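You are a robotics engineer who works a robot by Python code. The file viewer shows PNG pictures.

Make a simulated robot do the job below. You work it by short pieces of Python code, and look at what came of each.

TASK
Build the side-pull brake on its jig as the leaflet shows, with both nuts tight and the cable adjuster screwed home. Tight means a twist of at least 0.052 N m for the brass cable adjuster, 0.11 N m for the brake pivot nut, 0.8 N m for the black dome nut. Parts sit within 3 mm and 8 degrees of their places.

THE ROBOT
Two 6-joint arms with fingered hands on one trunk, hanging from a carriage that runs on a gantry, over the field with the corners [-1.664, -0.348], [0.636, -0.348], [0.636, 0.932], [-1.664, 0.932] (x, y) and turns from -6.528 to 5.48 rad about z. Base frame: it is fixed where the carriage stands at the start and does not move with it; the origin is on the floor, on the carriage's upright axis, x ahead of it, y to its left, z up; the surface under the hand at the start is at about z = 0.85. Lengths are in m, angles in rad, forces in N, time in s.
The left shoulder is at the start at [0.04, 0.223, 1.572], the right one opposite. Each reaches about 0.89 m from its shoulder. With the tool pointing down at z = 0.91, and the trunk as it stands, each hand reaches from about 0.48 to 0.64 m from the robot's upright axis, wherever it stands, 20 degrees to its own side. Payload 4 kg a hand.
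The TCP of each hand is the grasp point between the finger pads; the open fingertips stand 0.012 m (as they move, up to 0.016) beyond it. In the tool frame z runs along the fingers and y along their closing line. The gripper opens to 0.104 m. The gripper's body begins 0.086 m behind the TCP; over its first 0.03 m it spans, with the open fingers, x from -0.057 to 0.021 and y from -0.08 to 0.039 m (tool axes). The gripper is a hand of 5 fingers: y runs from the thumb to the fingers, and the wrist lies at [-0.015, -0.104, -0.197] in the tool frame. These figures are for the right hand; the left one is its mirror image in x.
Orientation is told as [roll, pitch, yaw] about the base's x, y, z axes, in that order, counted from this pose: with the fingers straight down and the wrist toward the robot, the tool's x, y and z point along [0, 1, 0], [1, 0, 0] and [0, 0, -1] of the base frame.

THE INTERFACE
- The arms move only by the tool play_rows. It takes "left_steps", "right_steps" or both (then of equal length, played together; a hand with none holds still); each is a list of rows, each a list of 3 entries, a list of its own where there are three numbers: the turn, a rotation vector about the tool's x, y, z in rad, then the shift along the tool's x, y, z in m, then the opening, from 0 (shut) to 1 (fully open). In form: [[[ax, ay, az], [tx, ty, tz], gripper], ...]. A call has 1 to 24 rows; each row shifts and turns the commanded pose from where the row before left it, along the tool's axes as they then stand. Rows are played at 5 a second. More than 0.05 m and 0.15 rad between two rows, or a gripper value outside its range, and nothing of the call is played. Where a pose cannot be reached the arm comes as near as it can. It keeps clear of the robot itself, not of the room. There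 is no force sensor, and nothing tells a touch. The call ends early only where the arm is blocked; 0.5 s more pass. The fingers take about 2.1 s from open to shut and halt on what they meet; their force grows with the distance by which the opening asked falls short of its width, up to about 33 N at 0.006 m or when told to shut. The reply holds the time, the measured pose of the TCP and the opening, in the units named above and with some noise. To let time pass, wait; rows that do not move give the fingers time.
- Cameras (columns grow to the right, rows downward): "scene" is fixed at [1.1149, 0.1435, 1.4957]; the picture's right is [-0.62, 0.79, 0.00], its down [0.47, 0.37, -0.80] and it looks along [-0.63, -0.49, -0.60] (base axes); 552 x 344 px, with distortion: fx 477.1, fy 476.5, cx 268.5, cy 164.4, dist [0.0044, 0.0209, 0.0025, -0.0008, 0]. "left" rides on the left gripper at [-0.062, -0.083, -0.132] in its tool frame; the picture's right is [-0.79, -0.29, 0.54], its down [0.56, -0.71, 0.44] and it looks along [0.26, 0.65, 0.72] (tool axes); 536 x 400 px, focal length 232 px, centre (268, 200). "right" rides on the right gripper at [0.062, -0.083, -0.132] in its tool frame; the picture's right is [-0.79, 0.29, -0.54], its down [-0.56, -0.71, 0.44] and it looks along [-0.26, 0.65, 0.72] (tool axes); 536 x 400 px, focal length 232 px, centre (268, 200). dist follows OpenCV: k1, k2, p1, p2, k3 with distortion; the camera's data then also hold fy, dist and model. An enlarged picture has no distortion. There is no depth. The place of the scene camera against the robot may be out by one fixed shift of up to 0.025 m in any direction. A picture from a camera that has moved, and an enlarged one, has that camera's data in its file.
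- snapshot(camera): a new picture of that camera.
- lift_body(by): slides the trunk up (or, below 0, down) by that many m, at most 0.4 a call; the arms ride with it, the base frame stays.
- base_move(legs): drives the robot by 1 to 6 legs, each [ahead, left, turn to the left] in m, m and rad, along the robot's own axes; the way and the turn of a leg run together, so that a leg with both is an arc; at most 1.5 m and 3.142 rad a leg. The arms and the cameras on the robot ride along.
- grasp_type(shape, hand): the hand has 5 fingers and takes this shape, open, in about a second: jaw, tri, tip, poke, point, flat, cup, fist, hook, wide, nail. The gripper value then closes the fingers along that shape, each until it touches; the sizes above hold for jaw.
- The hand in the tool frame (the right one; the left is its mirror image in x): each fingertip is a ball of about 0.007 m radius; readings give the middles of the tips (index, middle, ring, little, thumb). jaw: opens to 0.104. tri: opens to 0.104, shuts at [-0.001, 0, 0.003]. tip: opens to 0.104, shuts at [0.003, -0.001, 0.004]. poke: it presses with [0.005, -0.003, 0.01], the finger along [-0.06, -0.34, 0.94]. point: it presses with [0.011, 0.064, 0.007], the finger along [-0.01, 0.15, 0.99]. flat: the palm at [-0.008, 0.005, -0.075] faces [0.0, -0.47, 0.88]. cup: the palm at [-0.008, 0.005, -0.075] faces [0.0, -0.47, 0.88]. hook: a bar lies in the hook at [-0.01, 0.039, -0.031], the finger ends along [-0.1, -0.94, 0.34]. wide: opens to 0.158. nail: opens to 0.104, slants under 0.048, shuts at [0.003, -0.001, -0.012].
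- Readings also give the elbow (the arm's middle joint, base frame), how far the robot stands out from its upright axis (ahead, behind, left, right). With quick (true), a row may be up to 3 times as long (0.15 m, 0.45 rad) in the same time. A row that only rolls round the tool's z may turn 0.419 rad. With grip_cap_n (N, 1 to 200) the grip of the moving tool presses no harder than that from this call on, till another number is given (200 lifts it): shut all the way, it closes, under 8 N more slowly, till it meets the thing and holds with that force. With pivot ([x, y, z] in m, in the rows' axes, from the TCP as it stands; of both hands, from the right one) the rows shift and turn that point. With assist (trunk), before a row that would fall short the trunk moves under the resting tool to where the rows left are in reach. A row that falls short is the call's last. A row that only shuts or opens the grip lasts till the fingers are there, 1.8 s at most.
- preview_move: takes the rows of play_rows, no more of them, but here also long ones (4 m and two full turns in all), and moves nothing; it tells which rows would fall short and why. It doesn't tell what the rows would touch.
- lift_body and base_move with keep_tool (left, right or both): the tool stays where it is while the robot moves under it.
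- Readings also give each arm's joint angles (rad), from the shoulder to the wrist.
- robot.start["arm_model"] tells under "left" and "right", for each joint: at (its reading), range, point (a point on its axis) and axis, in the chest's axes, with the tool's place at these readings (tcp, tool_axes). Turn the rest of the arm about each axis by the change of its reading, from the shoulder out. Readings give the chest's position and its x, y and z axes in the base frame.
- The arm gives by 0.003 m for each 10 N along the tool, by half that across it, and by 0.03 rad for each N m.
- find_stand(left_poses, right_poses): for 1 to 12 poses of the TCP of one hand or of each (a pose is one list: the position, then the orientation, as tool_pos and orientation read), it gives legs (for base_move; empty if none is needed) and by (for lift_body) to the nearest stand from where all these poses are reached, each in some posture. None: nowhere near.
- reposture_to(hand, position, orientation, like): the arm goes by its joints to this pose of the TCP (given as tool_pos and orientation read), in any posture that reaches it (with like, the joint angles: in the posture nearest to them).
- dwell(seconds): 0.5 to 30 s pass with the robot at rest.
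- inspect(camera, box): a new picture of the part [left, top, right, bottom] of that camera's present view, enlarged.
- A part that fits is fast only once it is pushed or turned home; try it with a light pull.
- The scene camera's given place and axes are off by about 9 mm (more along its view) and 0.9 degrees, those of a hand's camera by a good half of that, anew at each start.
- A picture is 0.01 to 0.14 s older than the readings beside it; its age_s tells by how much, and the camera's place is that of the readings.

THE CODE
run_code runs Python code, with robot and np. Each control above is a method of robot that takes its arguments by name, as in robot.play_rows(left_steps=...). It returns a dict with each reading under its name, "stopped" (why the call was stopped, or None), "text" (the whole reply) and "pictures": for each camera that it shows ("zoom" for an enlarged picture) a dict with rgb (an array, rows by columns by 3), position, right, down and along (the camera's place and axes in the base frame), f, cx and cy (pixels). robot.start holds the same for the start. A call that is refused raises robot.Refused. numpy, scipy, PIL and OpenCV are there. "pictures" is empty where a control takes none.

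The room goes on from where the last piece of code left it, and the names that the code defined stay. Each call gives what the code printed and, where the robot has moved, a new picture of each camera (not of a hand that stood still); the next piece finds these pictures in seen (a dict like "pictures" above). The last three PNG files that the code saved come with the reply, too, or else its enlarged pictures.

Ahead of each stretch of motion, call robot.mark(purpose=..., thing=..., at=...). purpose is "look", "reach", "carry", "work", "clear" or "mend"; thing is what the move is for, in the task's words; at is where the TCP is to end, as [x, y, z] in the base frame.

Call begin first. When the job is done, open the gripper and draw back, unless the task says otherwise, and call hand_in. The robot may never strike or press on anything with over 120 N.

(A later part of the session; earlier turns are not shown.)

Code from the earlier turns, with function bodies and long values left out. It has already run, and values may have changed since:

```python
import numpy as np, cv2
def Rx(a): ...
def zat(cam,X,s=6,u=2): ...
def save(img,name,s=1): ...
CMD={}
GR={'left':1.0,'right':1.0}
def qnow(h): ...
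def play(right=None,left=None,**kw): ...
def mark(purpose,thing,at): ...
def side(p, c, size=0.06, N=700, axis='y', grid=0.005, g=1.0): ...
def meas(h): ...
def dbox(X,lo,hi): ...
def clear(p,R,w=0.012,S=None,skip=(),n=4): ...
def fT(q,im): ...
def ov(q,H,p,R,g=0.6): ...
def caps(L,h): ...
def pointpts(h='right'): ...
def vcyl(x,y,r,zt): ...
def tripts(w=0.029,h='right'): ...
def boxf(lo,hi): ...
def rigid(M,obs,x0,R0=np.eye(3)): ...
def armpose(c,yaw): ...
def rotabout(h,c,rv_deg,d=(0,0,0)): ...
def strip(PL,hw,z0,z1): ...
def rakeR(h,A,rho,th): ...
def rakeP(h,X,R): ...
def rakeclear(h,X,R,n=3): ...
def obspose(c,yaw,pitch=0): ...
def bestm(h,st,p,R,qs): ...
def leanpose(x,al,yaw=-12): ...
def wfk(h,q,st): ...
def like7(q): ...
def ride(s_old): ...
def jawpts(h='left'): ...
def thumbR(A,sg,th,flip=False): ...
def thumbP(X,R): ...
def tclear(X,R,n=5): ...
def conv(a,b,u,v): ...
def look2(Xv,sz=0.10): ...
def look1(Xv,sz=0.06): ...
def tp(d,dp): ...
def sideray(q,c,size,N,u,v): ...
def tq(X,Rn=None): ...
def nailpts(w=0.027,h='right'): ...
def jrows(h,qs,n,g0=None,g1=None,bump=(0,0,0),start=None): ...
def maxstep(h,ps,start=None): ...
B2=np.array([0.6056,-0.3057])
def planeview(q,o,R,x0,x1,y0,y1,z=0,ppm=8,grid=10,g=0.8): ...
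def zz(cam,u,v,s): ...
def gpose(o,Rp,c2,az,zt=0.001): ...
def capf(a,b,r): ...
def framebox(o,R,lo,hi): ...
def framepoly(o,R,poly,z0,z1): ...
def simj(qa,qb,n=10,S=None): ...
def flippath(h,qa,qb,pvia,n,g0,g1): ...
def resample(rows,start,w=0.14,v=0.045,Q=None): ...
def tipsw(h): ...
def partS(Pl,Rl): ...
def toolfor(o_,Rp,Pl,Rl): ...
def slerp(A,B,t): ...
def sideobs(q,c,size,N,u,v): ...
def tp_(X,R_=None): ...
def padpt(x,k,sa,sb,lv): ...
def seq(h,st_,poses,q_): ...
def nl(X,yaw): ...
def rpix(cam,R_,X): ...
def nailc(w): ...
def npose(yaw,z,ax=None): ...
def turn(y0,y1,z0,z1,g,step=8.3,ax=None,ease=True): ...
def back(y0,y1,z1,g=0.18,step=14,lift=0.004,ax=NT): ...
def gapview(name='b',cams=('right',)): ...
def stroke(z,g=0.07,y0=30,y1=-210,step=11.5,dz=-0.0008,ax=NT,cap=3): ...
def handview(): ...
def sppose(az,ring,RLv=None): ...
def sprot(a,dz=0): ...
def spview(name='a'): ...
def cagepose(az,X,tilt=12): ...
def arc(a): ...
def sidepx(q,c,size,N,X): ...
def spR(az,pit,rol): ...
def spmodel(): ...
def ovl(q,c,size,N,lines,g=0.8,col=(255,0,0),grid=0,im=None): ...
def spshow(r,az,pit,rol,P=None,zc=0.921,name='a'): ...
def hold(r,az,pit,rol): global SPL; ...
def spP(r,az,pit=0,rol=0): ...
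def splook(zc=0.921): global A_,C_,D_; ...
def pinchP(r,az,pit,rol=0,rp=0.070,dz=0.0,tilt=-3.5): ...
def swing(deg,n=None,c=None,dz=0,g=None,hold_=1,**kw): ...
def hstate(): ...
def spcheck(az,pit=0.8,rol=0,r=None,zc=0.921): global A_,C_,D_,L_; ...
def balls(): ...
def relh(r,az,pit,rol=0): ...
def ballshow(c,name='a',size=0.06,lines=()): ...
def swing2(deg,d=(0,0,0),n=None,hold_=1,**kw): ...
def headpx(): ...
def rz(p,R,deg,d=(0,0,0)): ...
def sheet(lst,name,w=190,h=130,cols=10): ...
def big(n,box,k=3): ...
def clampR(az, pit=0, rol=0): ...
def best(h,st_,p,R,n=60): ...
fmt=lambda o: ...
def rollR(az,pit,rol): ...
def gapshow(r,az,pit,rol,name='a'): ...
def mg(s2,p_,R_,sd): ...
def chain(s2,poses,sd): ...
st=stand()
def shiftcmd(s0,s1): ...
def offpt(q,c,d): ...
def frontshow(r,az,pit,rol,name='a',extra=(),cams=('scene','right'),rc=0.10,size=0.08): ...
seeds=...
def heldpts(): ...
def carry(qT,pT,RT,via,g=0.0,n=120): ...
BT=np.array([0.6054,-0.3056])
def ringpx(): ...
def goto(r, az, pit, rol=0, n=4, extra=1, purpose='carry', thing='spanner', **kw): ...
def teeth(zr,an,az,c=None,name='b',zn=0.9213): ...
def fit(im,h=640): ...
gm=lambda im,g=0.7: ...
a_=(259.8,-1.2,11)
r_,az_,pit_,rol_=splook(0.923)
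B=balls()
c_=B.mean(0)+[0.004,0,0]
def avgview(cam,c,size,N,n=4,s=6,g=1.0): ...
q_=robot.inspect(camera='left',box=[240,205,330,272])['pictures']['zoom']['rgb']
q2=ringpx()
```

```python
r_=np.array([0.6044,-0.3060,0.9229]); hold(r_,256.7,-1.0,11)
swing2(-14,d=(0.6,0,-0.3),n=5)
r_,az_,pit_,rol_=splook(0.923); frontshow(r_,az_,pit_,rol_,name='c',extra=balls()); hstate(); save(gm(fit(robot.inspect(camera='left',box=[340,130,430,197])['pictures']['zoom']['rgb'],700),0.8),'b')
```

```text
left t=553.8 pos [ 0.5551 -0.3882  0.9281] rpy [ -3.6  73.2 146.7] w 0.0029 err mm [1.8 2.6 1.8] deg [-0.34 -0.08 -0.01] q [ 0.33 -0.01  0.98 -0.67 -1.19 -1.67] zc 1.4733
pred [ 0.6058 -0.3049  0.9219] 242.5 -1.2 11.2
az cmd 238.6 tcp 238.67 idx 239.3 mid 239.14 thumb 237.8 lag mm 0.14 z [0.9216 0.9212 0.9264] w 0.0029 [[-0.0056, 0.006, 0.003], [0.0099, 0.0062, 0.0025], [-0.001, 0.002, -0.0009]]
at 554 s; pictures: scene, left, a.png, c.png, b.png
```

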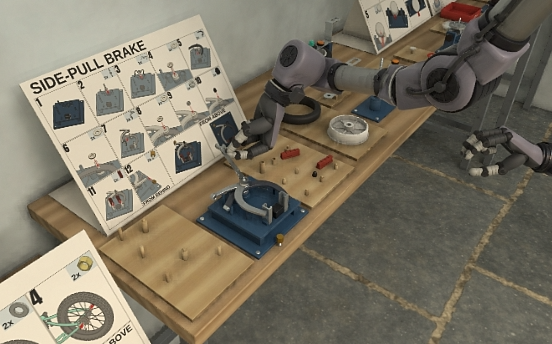

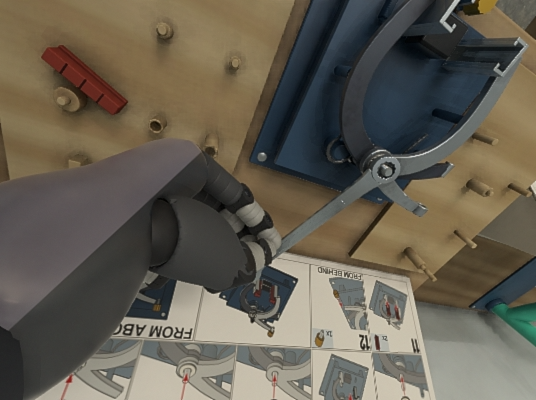

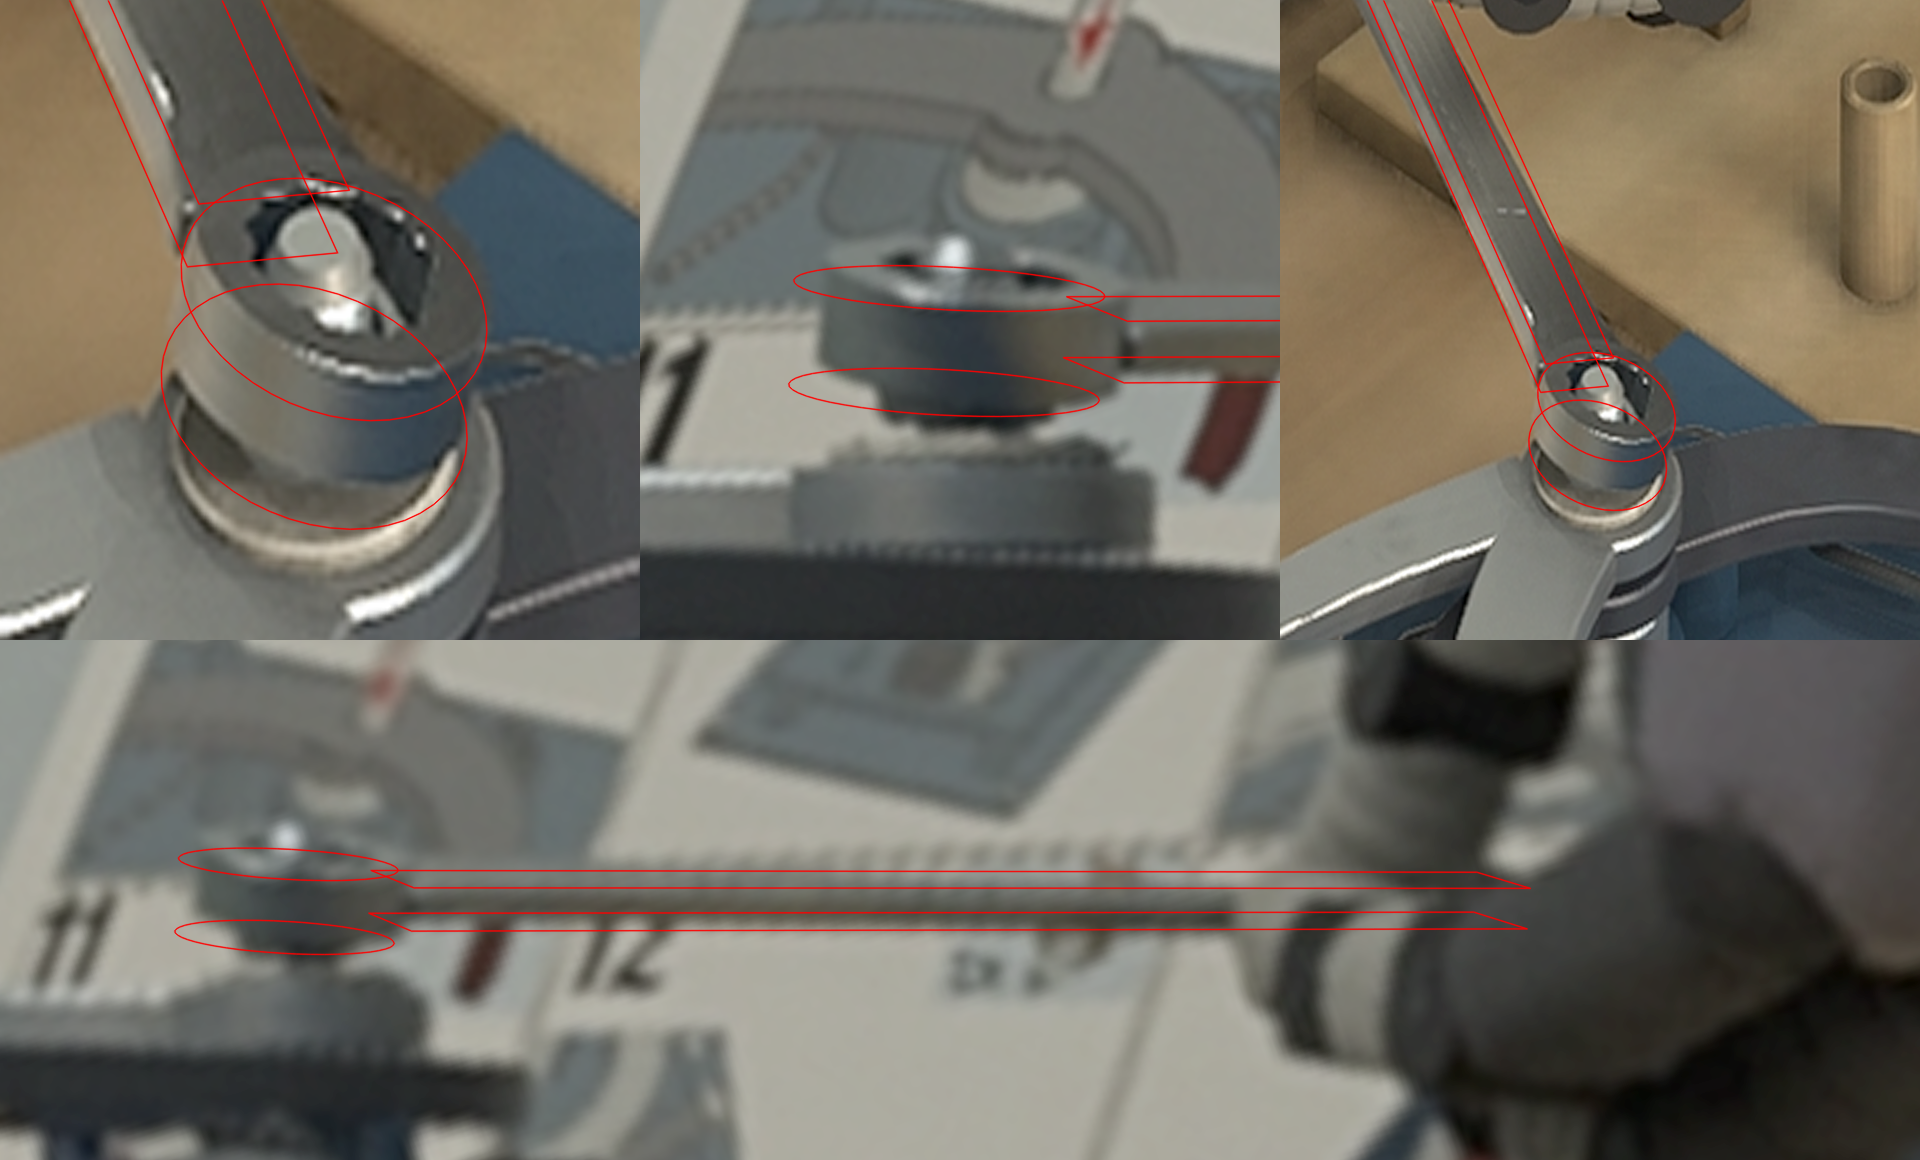

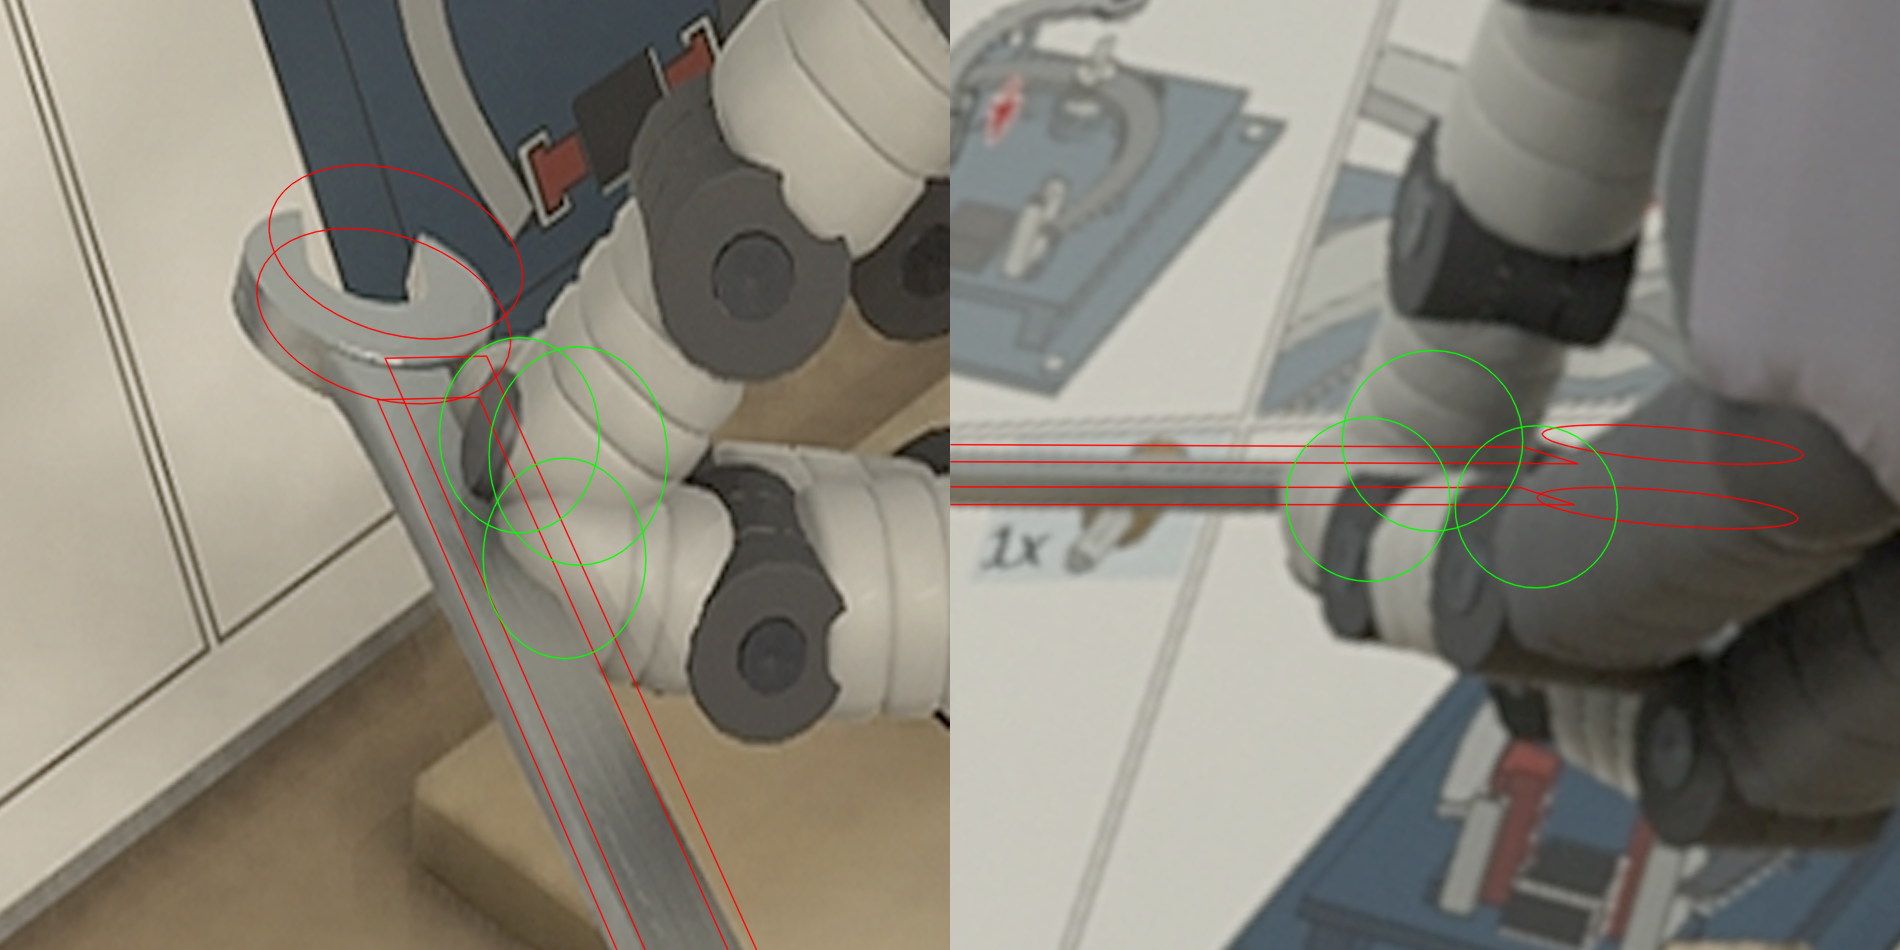

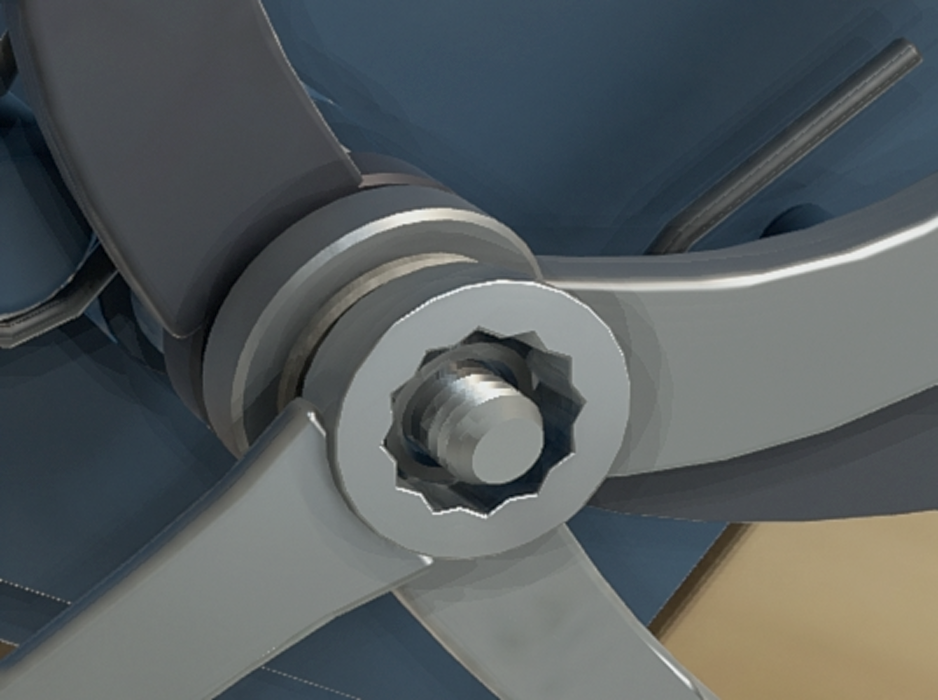

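```python
def sppts():
    L=[[r,y,0,1.75] for r in np.arange(12,113,3) for y in (-2.9,0,2.9)]+[[123+8.5*np.cos(t),8.5*np.sin(t),0,2.75] for t in np.linspace(0,2*np.pi,13)[:-1]]
    return np.array(L)*0.001
SPP=sppts()
for az in range(0,360,10):
    for pit in np.arange(-10,40,0.5):
        d=clear(np.r_[BT,0.9203],spR(az,pit,0),S=SPP,skip=('bolt','boss'),n=1)[0]
        if d[0]<0: print(az,pit,d[1],round(SPP[d[2],0]*1000),end=' | '); break
print()
print(B1,B2,B3,B4)
# crank with the hand from above: tool x along +-handle
def crankP(az,s,rp=0.103,z=0.925,tilt=0,skew=0):
    d=np.array([np.cos(np.radians(az)),np.sin(np.radians(az)),0])
    R_=spR(az+skew,0,0)@(np.diag([-1,1,-1.]) if s>0 else np.diag([1,-1,-1.]))@Rx(np.radians(tilt))
    return np.r_[BT,z]+d*rp,R_
for s in (1,-1):
    print('s',s)
    for az in range(0,360,15):
        p_,R_=crankP(az,s); b=best('left',st,p_,R_,n=10)
        print(az,'toolY az',round(np.degrees(np.arctan2(R_[1,1],R_[0,1]))),[(m,np.round(q,1).tolist()) for m,q in b if m>0.03][:2])
```

```text
0 6.5 silver 30 | 10 5.5 silver 36 | 20 4.5 silver 45 | 30 3.5 silver 57 | 40 3.0 silver 66 | 50 2.5 silver 75 | 60 2.5 silver 87 | 70 -1.5 holderL 75 | 80 13.5 block 87 | 90 13.5 block 87 | 100 13.5 block 87 | 110 -1.5 holderR 75 | 120 6.5 darkarm 90 | 130 7.5 darkarm 78 | 140 9.0 darkarm 66 | 150 10.5 darkarm 57 | 160 13.0 darkarm 45 | 170 15.0 darkarm 39 | 180 20.0 silver 12 | 190 23.5 silver 12 | 200 15.0 tube2 119 | 210 22.5 silver 12 | 220 22.0 silver 12 | 230 21.0 silver 12 | 240 22.5 silver 12 | 250 23.0 silver 12 | 260 20.5 silver 12 | 270 18.5 silver 12 | 280 16.0 silver 12 | 290 13.5 silver 15 | 300 10.5 silver 18 | 310 8.0 silver 24 | 320 5.5 silver 36 | 330 4.0 silver 51 | 340 3.0 silver 69 | 350 4.0 silver 69 | 
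Traceback (most recent call last):
  File "code369", line 10, in <module>
    print(B1,B2,B3,B4)
          ^^
NameError: name 'B1' is not defined
at 554 s; pictures: none, as the robot has not moved
```

```python
print(seeds if 'seeds' in globals() else None)
def crankP(az,s,rp=0.103,z=0.925,tilt=0,skew=0):
    d=np.array([np.cos(np.radians(az)),np.sin(np.radians(az)),0])
    R_=spR(az+skew,0,0)@(np.diag([-1,1,-1.]) if s>0 else np.diag([1,-1,-1.]))@Rx(np.radians(tilt))
    return np.r_[BT,z]+d*rp,R_
for s in (1,-1):
    print('s',s)
    for az in range(0,360,15):
        p_,R_=crankP(az,s); b=best('left',st,p_,R_,n=10)
        print(az,'toolY az',round(np.degrees(np.arctan2(R_[1,1],R_[0,1]))),[(m,np.round(q,1).tolist()) for m,q in b if m>0.03][:3])
print([ (j['range']) for j in robot.start['arm_model']['left']['joints']] if 'joints' in robot.start['arm_model']['left'] else robot.start['arm_model']['left'].keys())
```

```text
{'B1': [-0.4, 0.1, 1.8, 0.5, -0.5, 2.6], 'B2': [-0.4, 0.3, 1.5, -2.0, 0.4, -1.0], 'B3': [0, 0, 1.5, 2.4, 0.8, 1.0], 'B4': [0, 0, 1.5, -0.7, -0.8, -2.2]}
s 1
0 toolY az 90 []
15 toolY az 105 []
30 toolY az 120 [(0.19, [0.5, 0.7, 0.4, -2.5, 1.8, 0.0]), (0.04, [0.5, 0.6, 0.8, 0.7, -2.0, -2.8])]
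45 toolY az 135 [(0.2, [0.3, 0.7, 0.6, -2.2, 1.8, 0.3]), (0.08, [0.3, 0.6, 1.1, 1.0, -1.9, -2.4])]
60 toolY az 150 [(0.31, [0.1, 0.8, 0.8, -1.9, 1.7, 0.7]), (0.25, [0.1, 0.7, 1.3, 1.3, -1.8, -2.1])]
75 toolY az 165 [(0.49, [-0.0, 0.8, 1.0, -1.7, 1.5, 0.9]), (0.48, [-0.1, 0.8, 1.5, 1.4, -1.5, -1.8])]
90 toolY az 180 [(0.72, [-0.2, 0.8, 1.6, 1.5, -1.3, -1.5]), (0.71, [-0.2, 0.8, 1.2, -1.6, 1.3, 1.2])]
105 toolY az -165 [(0.9, [-0.3, 0.8, 1.3, -1.5, 1.1, 1.5]), (0.78, [-0.3, 0.8, 1.7, 1.4, -1.1, -1.2])]
120 toolY az -150 [(0.85, [-0.3, 0.8, 1.4, -1.6, 0.9, 1.8]), (0.69, [-0.3, 0.7, 1.8, 1.2, -0.9, -0.9])]
135 toolY az -135 [(0.82, [-0.3, 0.7, 1.5, -1.8, 0.7, 2.2]), (0.64, [-0.3, 0.6, 1.9, 0.9, -0.9, -0.5])]
150 toolY az -120 [(0.61, [-0.3, 0.4, 1.9, 0.6, -0.9, -0.3]), (0.36, [-0.3, 0.7, 1.6, -2.1, 0.7, 2.6])]
165 toolY az -105 [(0.47, [-0.2, 0.3, 1.8, 0.3, -0.9, 0.0])]
180 toolY az -90 [(0.37, [-0.1, 0.2, 1.7, 0.0, -1.0, 0.3]), (0.08, [-0.1, 0.6, 1.6, -2.8, 0.9, -2.8])]
195 toolY az -75 [(0.3, [-0.0, 0.1, 1.6, -0.2, -1.0, 0.6])]
210 toolY az -60 [(0.27, [0.1, 0.1, 1.5, -0.4, -1.1, 0.8])]
225 toolY az -45 [(0.27, [0.2, 0.1, 1.3, -0.5, -1.2, 1.1])]
240 toolY az -30 [(0.28, [0.3, 0.1, 1.1, -0.5, -1.3, 1.4])]
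255 toolY az -15 [(0.31, [0.4, 0.1, 1.0, -0.5, -1.3, 1.6])]
270 toolY az 0 [(0.34, [0.5, 0.2, 0.8, -0.5, -1.4, 1.8]), (0.05, [0.5, 0.4, 1.0, 2.8, 1.5, -1.5])]
285 toolY az 15 [(0.37, [0.7, 0.2, 0.5, -0.5, -1.4, 2.0]), (0.04, [0.6, 0.4, 0.7, 2.8, 1.5, -1.3])]
300 toolY az 30 [(0.07, [1.0, 0.4, 0.1, 2.8, 1.4, -1.1])]
315 toolY az 45 []
330 toolY az 60 []
345 toolY az 75 []
s -1
0 toolY az -90 [(0.9, [-0.3, 0.7, 1.5, 0.6, -0.7, 0.3]), (0.1, [-0.2, 0.9, 1.2, -2.0, 0.5, 2.9])]
15 toolY az -75 [(0.81, [-0.3, 0.7, 1.6, 0.2, -0.7, 0.7]), (0.38, [-0.3, 1.0, 1.4, -2.5, 0.6, -2.6])]
30 toolY az -60 [(0.77, [-0.4, 0.6, 1.7, 0.0, -0.9, 1.1]), (0.07, [-0.4, 1.0, 1.6, -2.8, 0.8, -2.1])]
45 toolY az -45 [(0.69, [-0.4, 0.5, 1.7, -0.1, -1.1, 1.3])]
60 toolY az -30 [(0.56, [-0.3, 0.4, 1.8, -0.3, -1.3, 1.5])]
75 toolY az -15 [(0.44, [-0.2, 0.3, 1.7, -0.4, -1.5, 1.6])]
90 toolY az 0 [(0.33, [-0.2, 0.2, 1.7, -0.5, -1.7, 1.8])]
105 toolY az 15 [(0.2, [-0.0, 0.1, 1.6, -0.5, -1.8, 2.0])]
120 toolY az 30 [(0.06, [0.1, 0.0, 1.5, -0.5, -1.9, 2.2])]
135 toolY az 45 []
150 toolY az 60 []
165 toolY az 75 []
180 toolY az 90 []
195 toolY az 105 [(0.12, [0.8, 0.2, 0.5, 0.3, -1.9, -2.8])]
210 toolY az 120 []
225 toolY az 135 []
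240 toolY az 150 []
255 toolY az 165 []
270 toolY az 180 []
285 toolY az -165 []
300 toolY az -150 [(0.65, [0.6, 0.6, 0.7, 1.2, -1.3, -1.5])]
315 toolY az -135 [(0.86, [0.3, 0.7, 1.0, 1.2, -1.1, -1.1]), (0.47, [0.4, 0.7, 0.5, -1.7, 1.0, 1.5])]
330 toolY az -120 [(0.92, [0.1, 0.7, 1.2, 1.2, -0.9, -0.7]), (0.74, [0.1, 0.8, 0.8, -1.6, 0.8, 1.8])]
345 toolY az -105 [(0.94, [-0.1, 0.8, 1.4, 0.9, -0.7, -0.3]), (0.74, [-0.1, 0.8, 1.0, -1.7, 0.6, 2.3])]
dict_keys(['at', 'range', 'point', 'axis', 'slides', 'tcp', 'tool_axes'])
at 554 s; pictures: none, as the robot has not moved
```

```python
r_=np.array([0.6046,-0.3055,0.9226]); hold(r_,243.5,-0.7,11)
def gseq(wps,purpose='mend',thing='spanner',**kw):
    # wps: (r,az,pit,rol,nrows); moves the held spanner through these poses, keeping the present command offset
    pm,Rm=meas('left'); p0,R0_=CMD['left']; r0=pm+Rm@SPL[0]; Rs0=Rm@SPL[1]
    cur=np.r_[r0,np.degrees(np.arctan2(Rs0[1,0],Rs0[0,0]))%360,np.degrees(-np.arcsin(Rs0[2,0])),np.degrees(np.arctan2(Rs0[2,1],Rs0[2,2]))]; rows=[]
    for r,az,pit,rol,n in wps:
        nx=np.r_[r,az,pit,rol]; nx[3]=cur[3]+(nx[3]-cur[3]+180)%360-180
        for t in np.arange(1,n+1)/n:
            v=cur+(nx-cur)*t; Q=spR(*v[3:])@Rs0.T; rows.append((v[:3]+Q@(p0-r0),Q@R0_,GR['left']))
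        cur=nx
    mark(purpose,thing,rows[-1][0]); play(left=rows,**kw)
rr=np.array([0.6044,-0.3058,0.9222])
gseq([(rr,249,-0.7,8,2),(rr,249,3.5,6,2),(rr,248,-4,6,3),(rr,247,-0.7,6,2),(rr,247,-0.7,6,1)])
r_,az_,pit_,rol_=splook(0.923); frontshow(r_,az_,pit_,rol_,name='c',extra=balls()); hstate(); save(gm(fit(robot.inspect(camera='left',box=[340,130,430,197])['pictures']['zoom']['rgb'],700),0.8),'b')
```

```text
left t=556.1 pos [ 0.5608 -0.3911  0.9287] rpy [ -2.4  68.1 151.4] w 0.0029 err mm [2.1 3.2 2.1] deg [-0.13 -0.04  0.1 ] q [ 0.38  0.02  0.98 -0.54 -1.26 -1.7 ] zc 1.4733
pred [ 0.6046 -0.3052  0.9229] 247.1 -0.5 5.9
az cmd 242.21 tcp 242.45 idx 242.71 mid 242.56 thumb 241.48 lag mm 0.42 z [0.9221 0.9219 0.9272] w 0.0029 [[-0.0056, 0.006, 0.003], [0.0099, 0.0062, 0.0025], [-0.001, 0.002, -0.0009]]
at 556 s; pictures: scene, left, a.png, c.png, b.png
```

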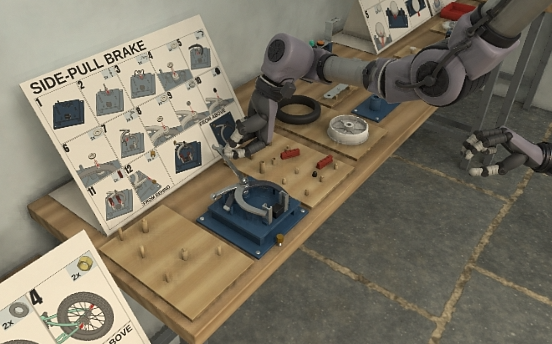

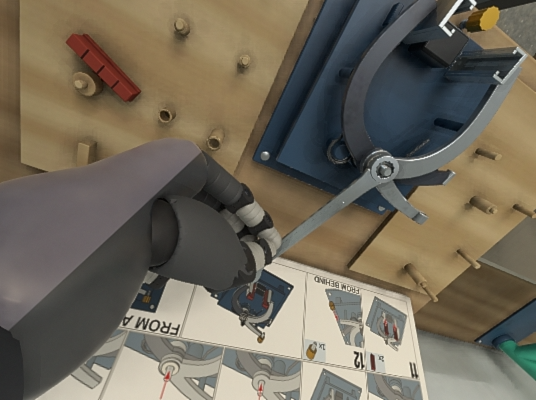

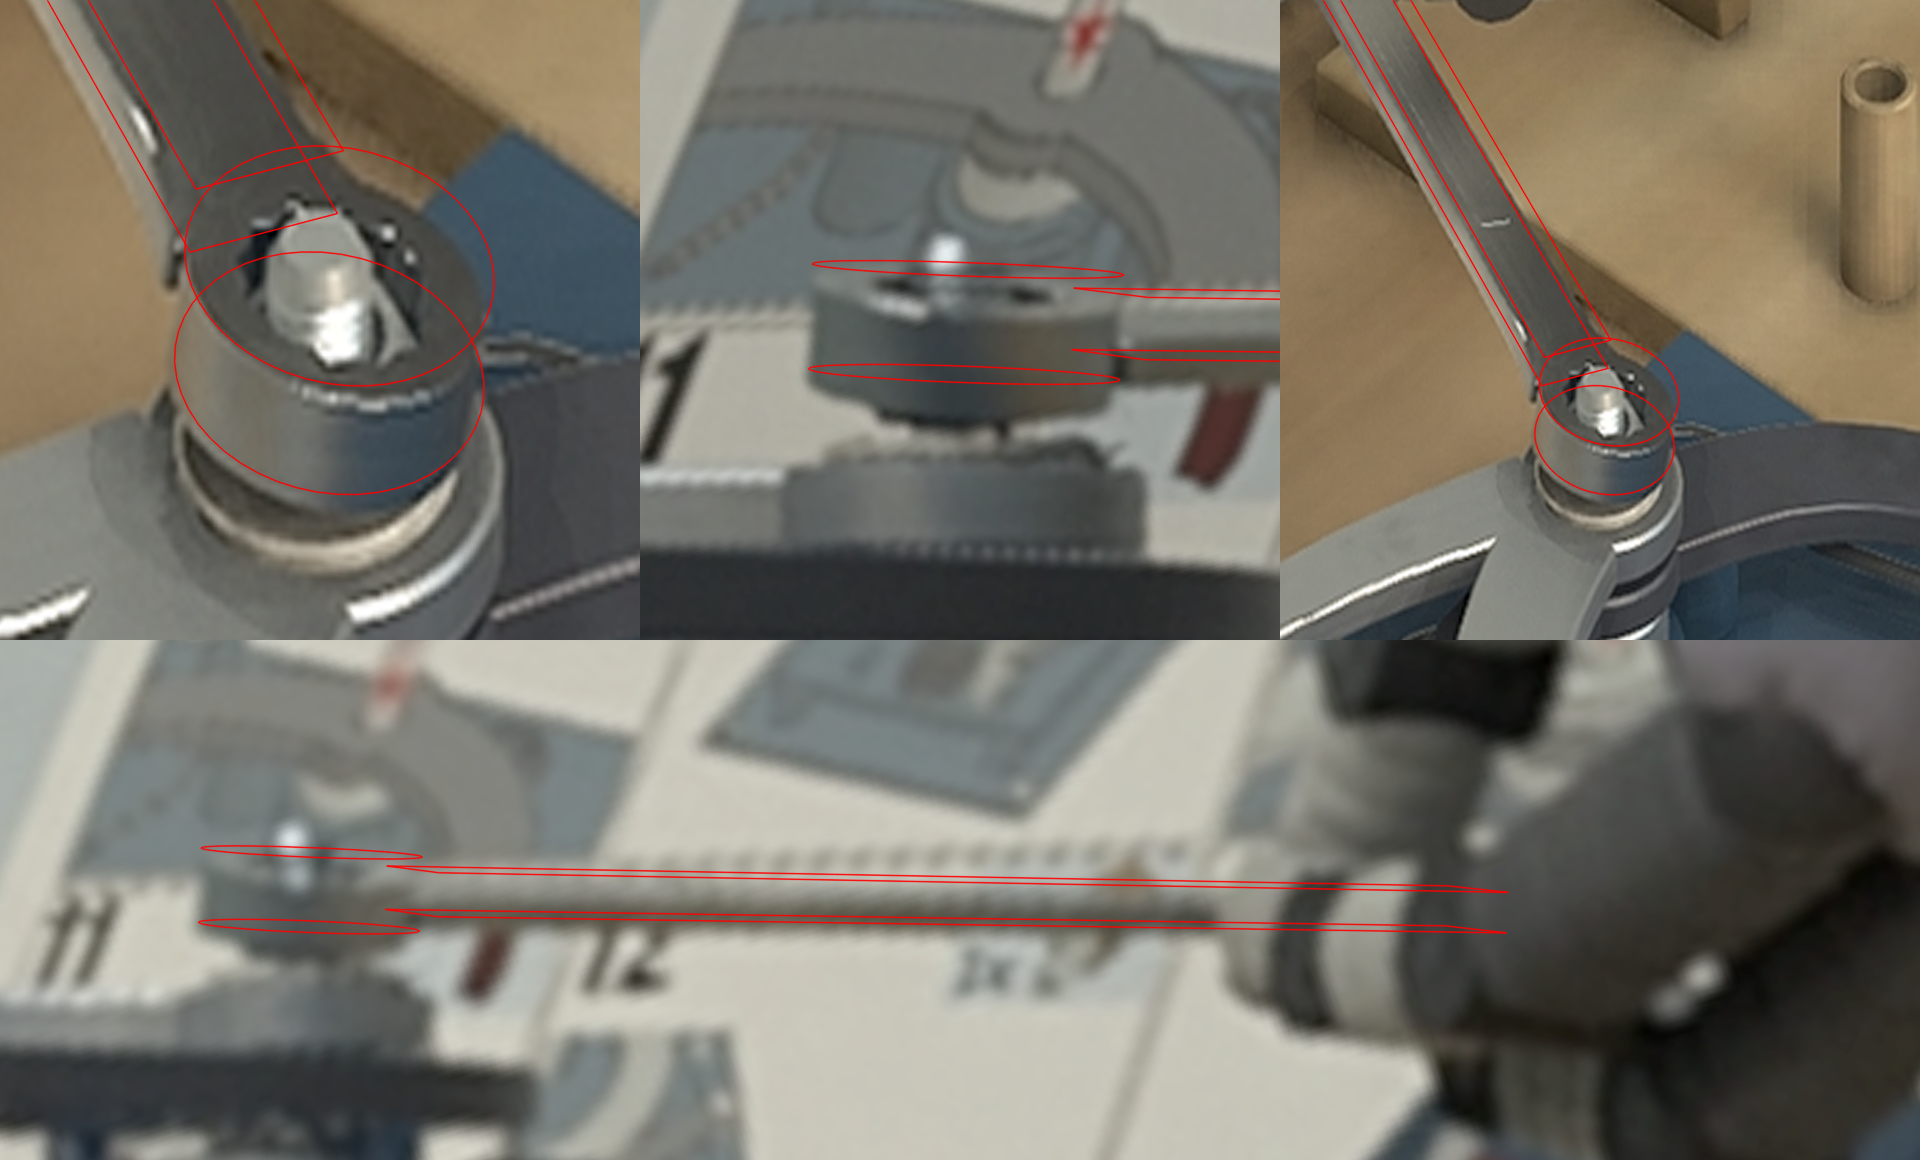

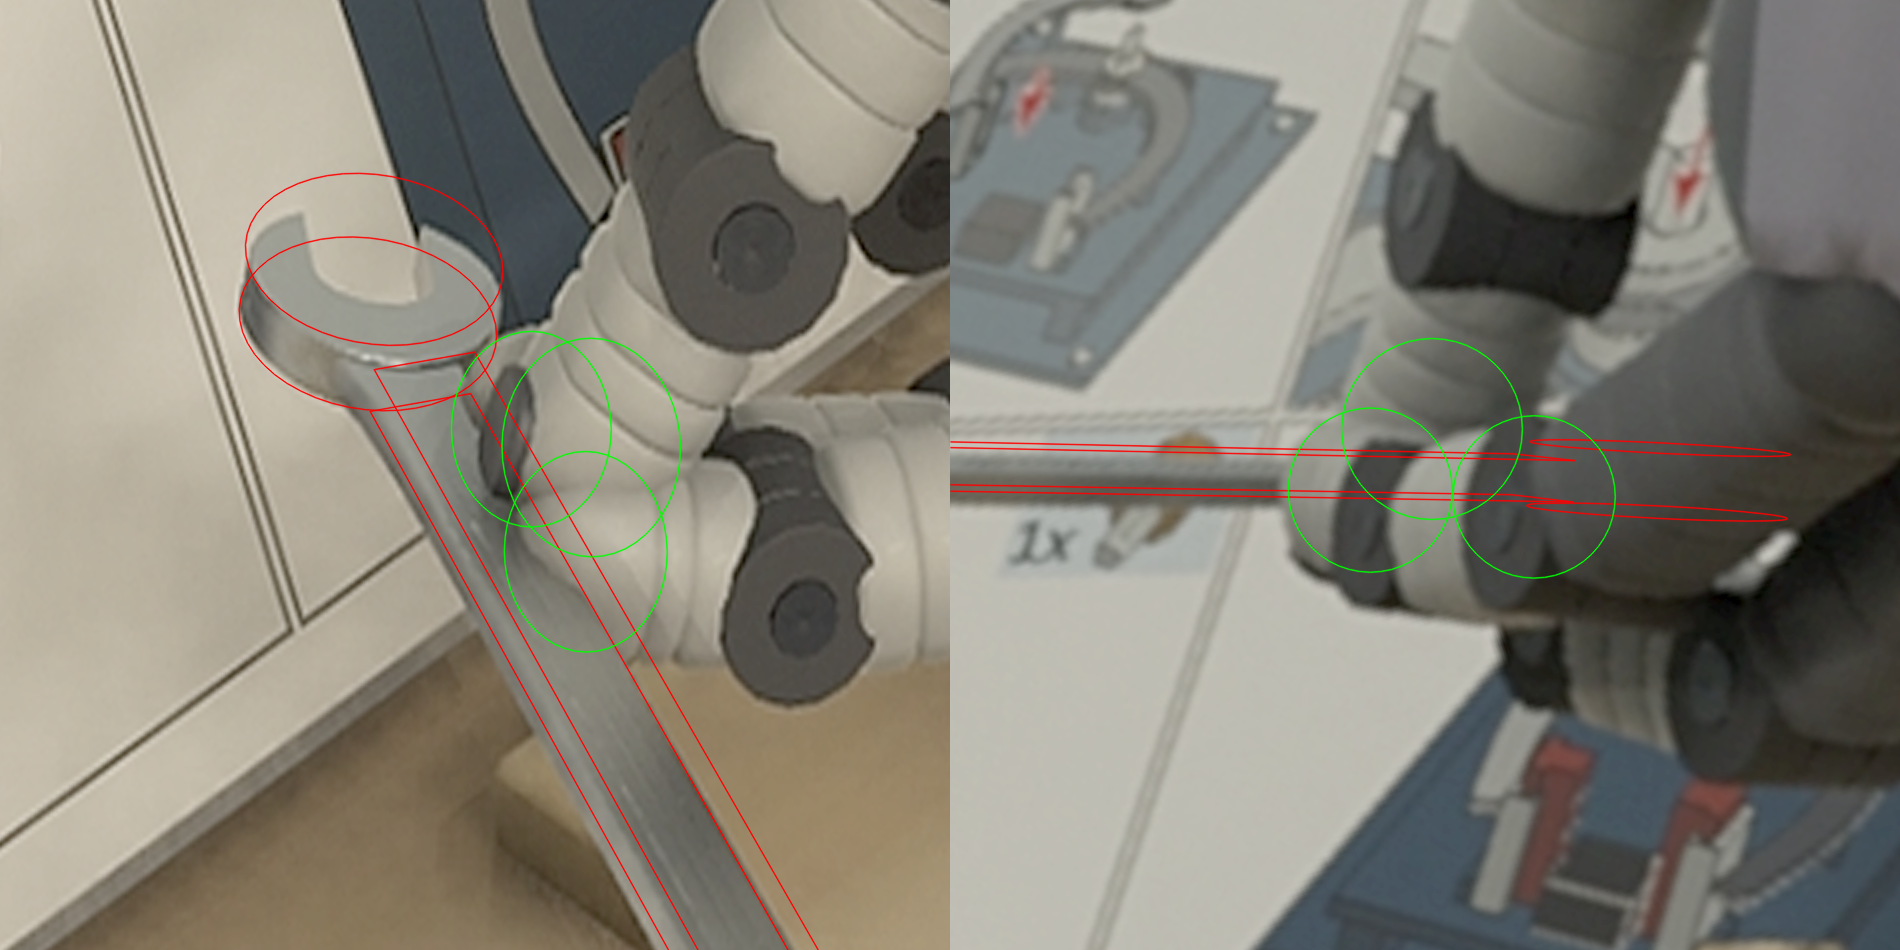

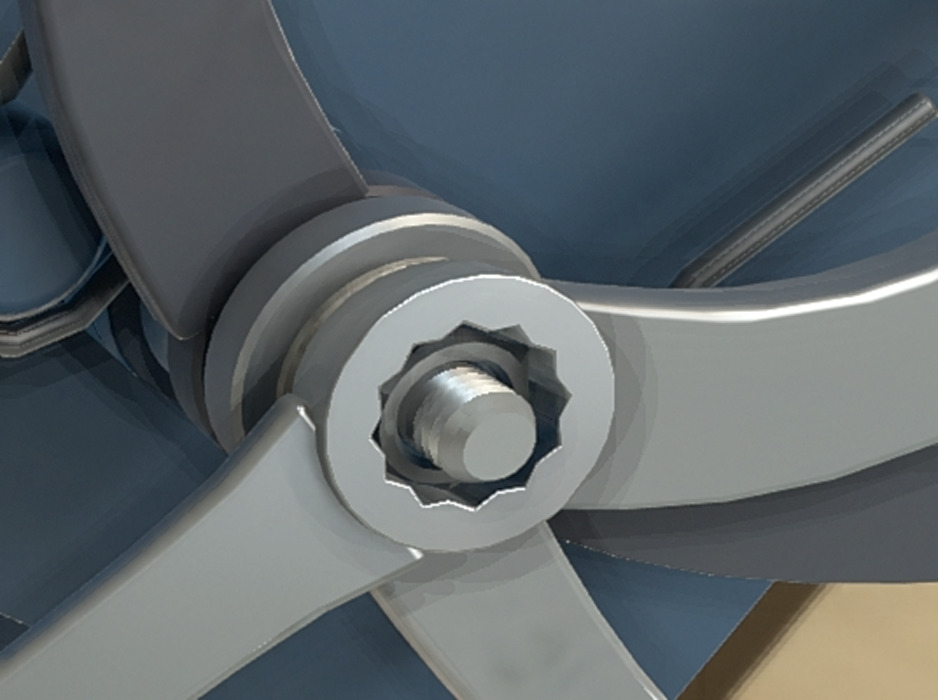

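```python
r_=np.array([0.6049,-0.3055,0.9213]); hold(r_,248.0,-1.3,9)
P_=[spP(np.r_[BT,0.9210],az,-1.3,9) for az in (240,230,220,210,202)]
print(np.round(chain(st,P_,qnow('left'))[0],2),[clear(p_,R_,S=tripts(0.0,'left'),n=1)[0][:2] for p_,R_ in P_])
for pit in (4,8,11,14):
  for rol in (9,0,-10):
    p_,R_=spP(np.r_[BT,0.9205],202,pit,rol); print(pit,rol,round(mg(st,p_,R_,qnow('left'))[0],2),clear(p_,R_,S=tripts(0.0,'left'),n=2))
swing2(-43,d=(0,0,-0.3),n=11)
r_,az_,pit_,rol_=splook(0.923); frontshow(r_,az_,pit_,rol_,name='c',extra=balls()); hstate(); save(gm(fit(robot.inspect(camera='left',box=[340,130,430,197])['pictures']['zoom']['rgb'],700),0.8),'b')
```

```text
[0.17 0.16 0.15 0.16 0.18] [(19.2, 'tube2'), (14.7, 'tube2'), (16.9, 'tube2'), (20.4, 'tube2'), (25.0, 'tube2')]
4 9 0.15 [(15.6, 'tube2', 14), (21.3, 'peg4', 20)]
4 0 0.18 [(17.1, 'tube2', 13), (30.1, 'peg4', 20)]
4 -10 0.22 [(18.6, 'tube2', 13), (37.1, 'plate', 0)]
8 9 0.13 [(8.8, 'tube2', 13), (14.3, 'peg4', 20)]
8 0 0.15 [(10.2, 'tube2', 13), (23.1, 'peg4', 20)]
8 -10 0.19 [(11.6, 'tube2', 13), (32.1, 'peg4', 19)]
11 9 0.12 [(4.3, 'tube2', 13), (9.1, 'peg4', 20)]
11 0 0.14 [(5.5, 'tube2', 13), (17.8, 'peg4', 20)]
11 -10 0.17 [(6.8, 'tube2', 13), (26.8, 'peg4', 19)]
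14 9 0.11 [(1.5, 'tube2', 13), (4.0, 'peg4', 20)]
14 0 0.13 [(2.1, 'tube2', 13), (12.6, 'peg4', 20)]
14 -10 0.16 [(2.9, 'tube2', 13), (21.6, 'peg4', 19)]
left t=558.7 pos [ 0.5115 -0.3357  0.9273] rpy [ -1.9  68.  109.1] w 0.0006 err mm [0.7 2.8 1. ] deg [-0.09  0.29  0.26] q [-0.06 -0.01  1.56 -0.34 -1.07 -2.48] zc 1.4733
pred [ 0.6019 -0.303   0.9196] 205.2 -1.5 8.9
az cmd 199.21 tcp 197.78 idx 197.96 mid 197.81 thumb 196.33 lag mm -2.5 z [0.9218 0.9248 0.9254] w 0.0006 [[-0.0061, 0.005, 0.0027], [0.0095, 0.0024, 0.0005], [0.0, 0.0027, -0.0016]]
at 559 s; pictures: scene, left, a.png, c.png, b.png
```

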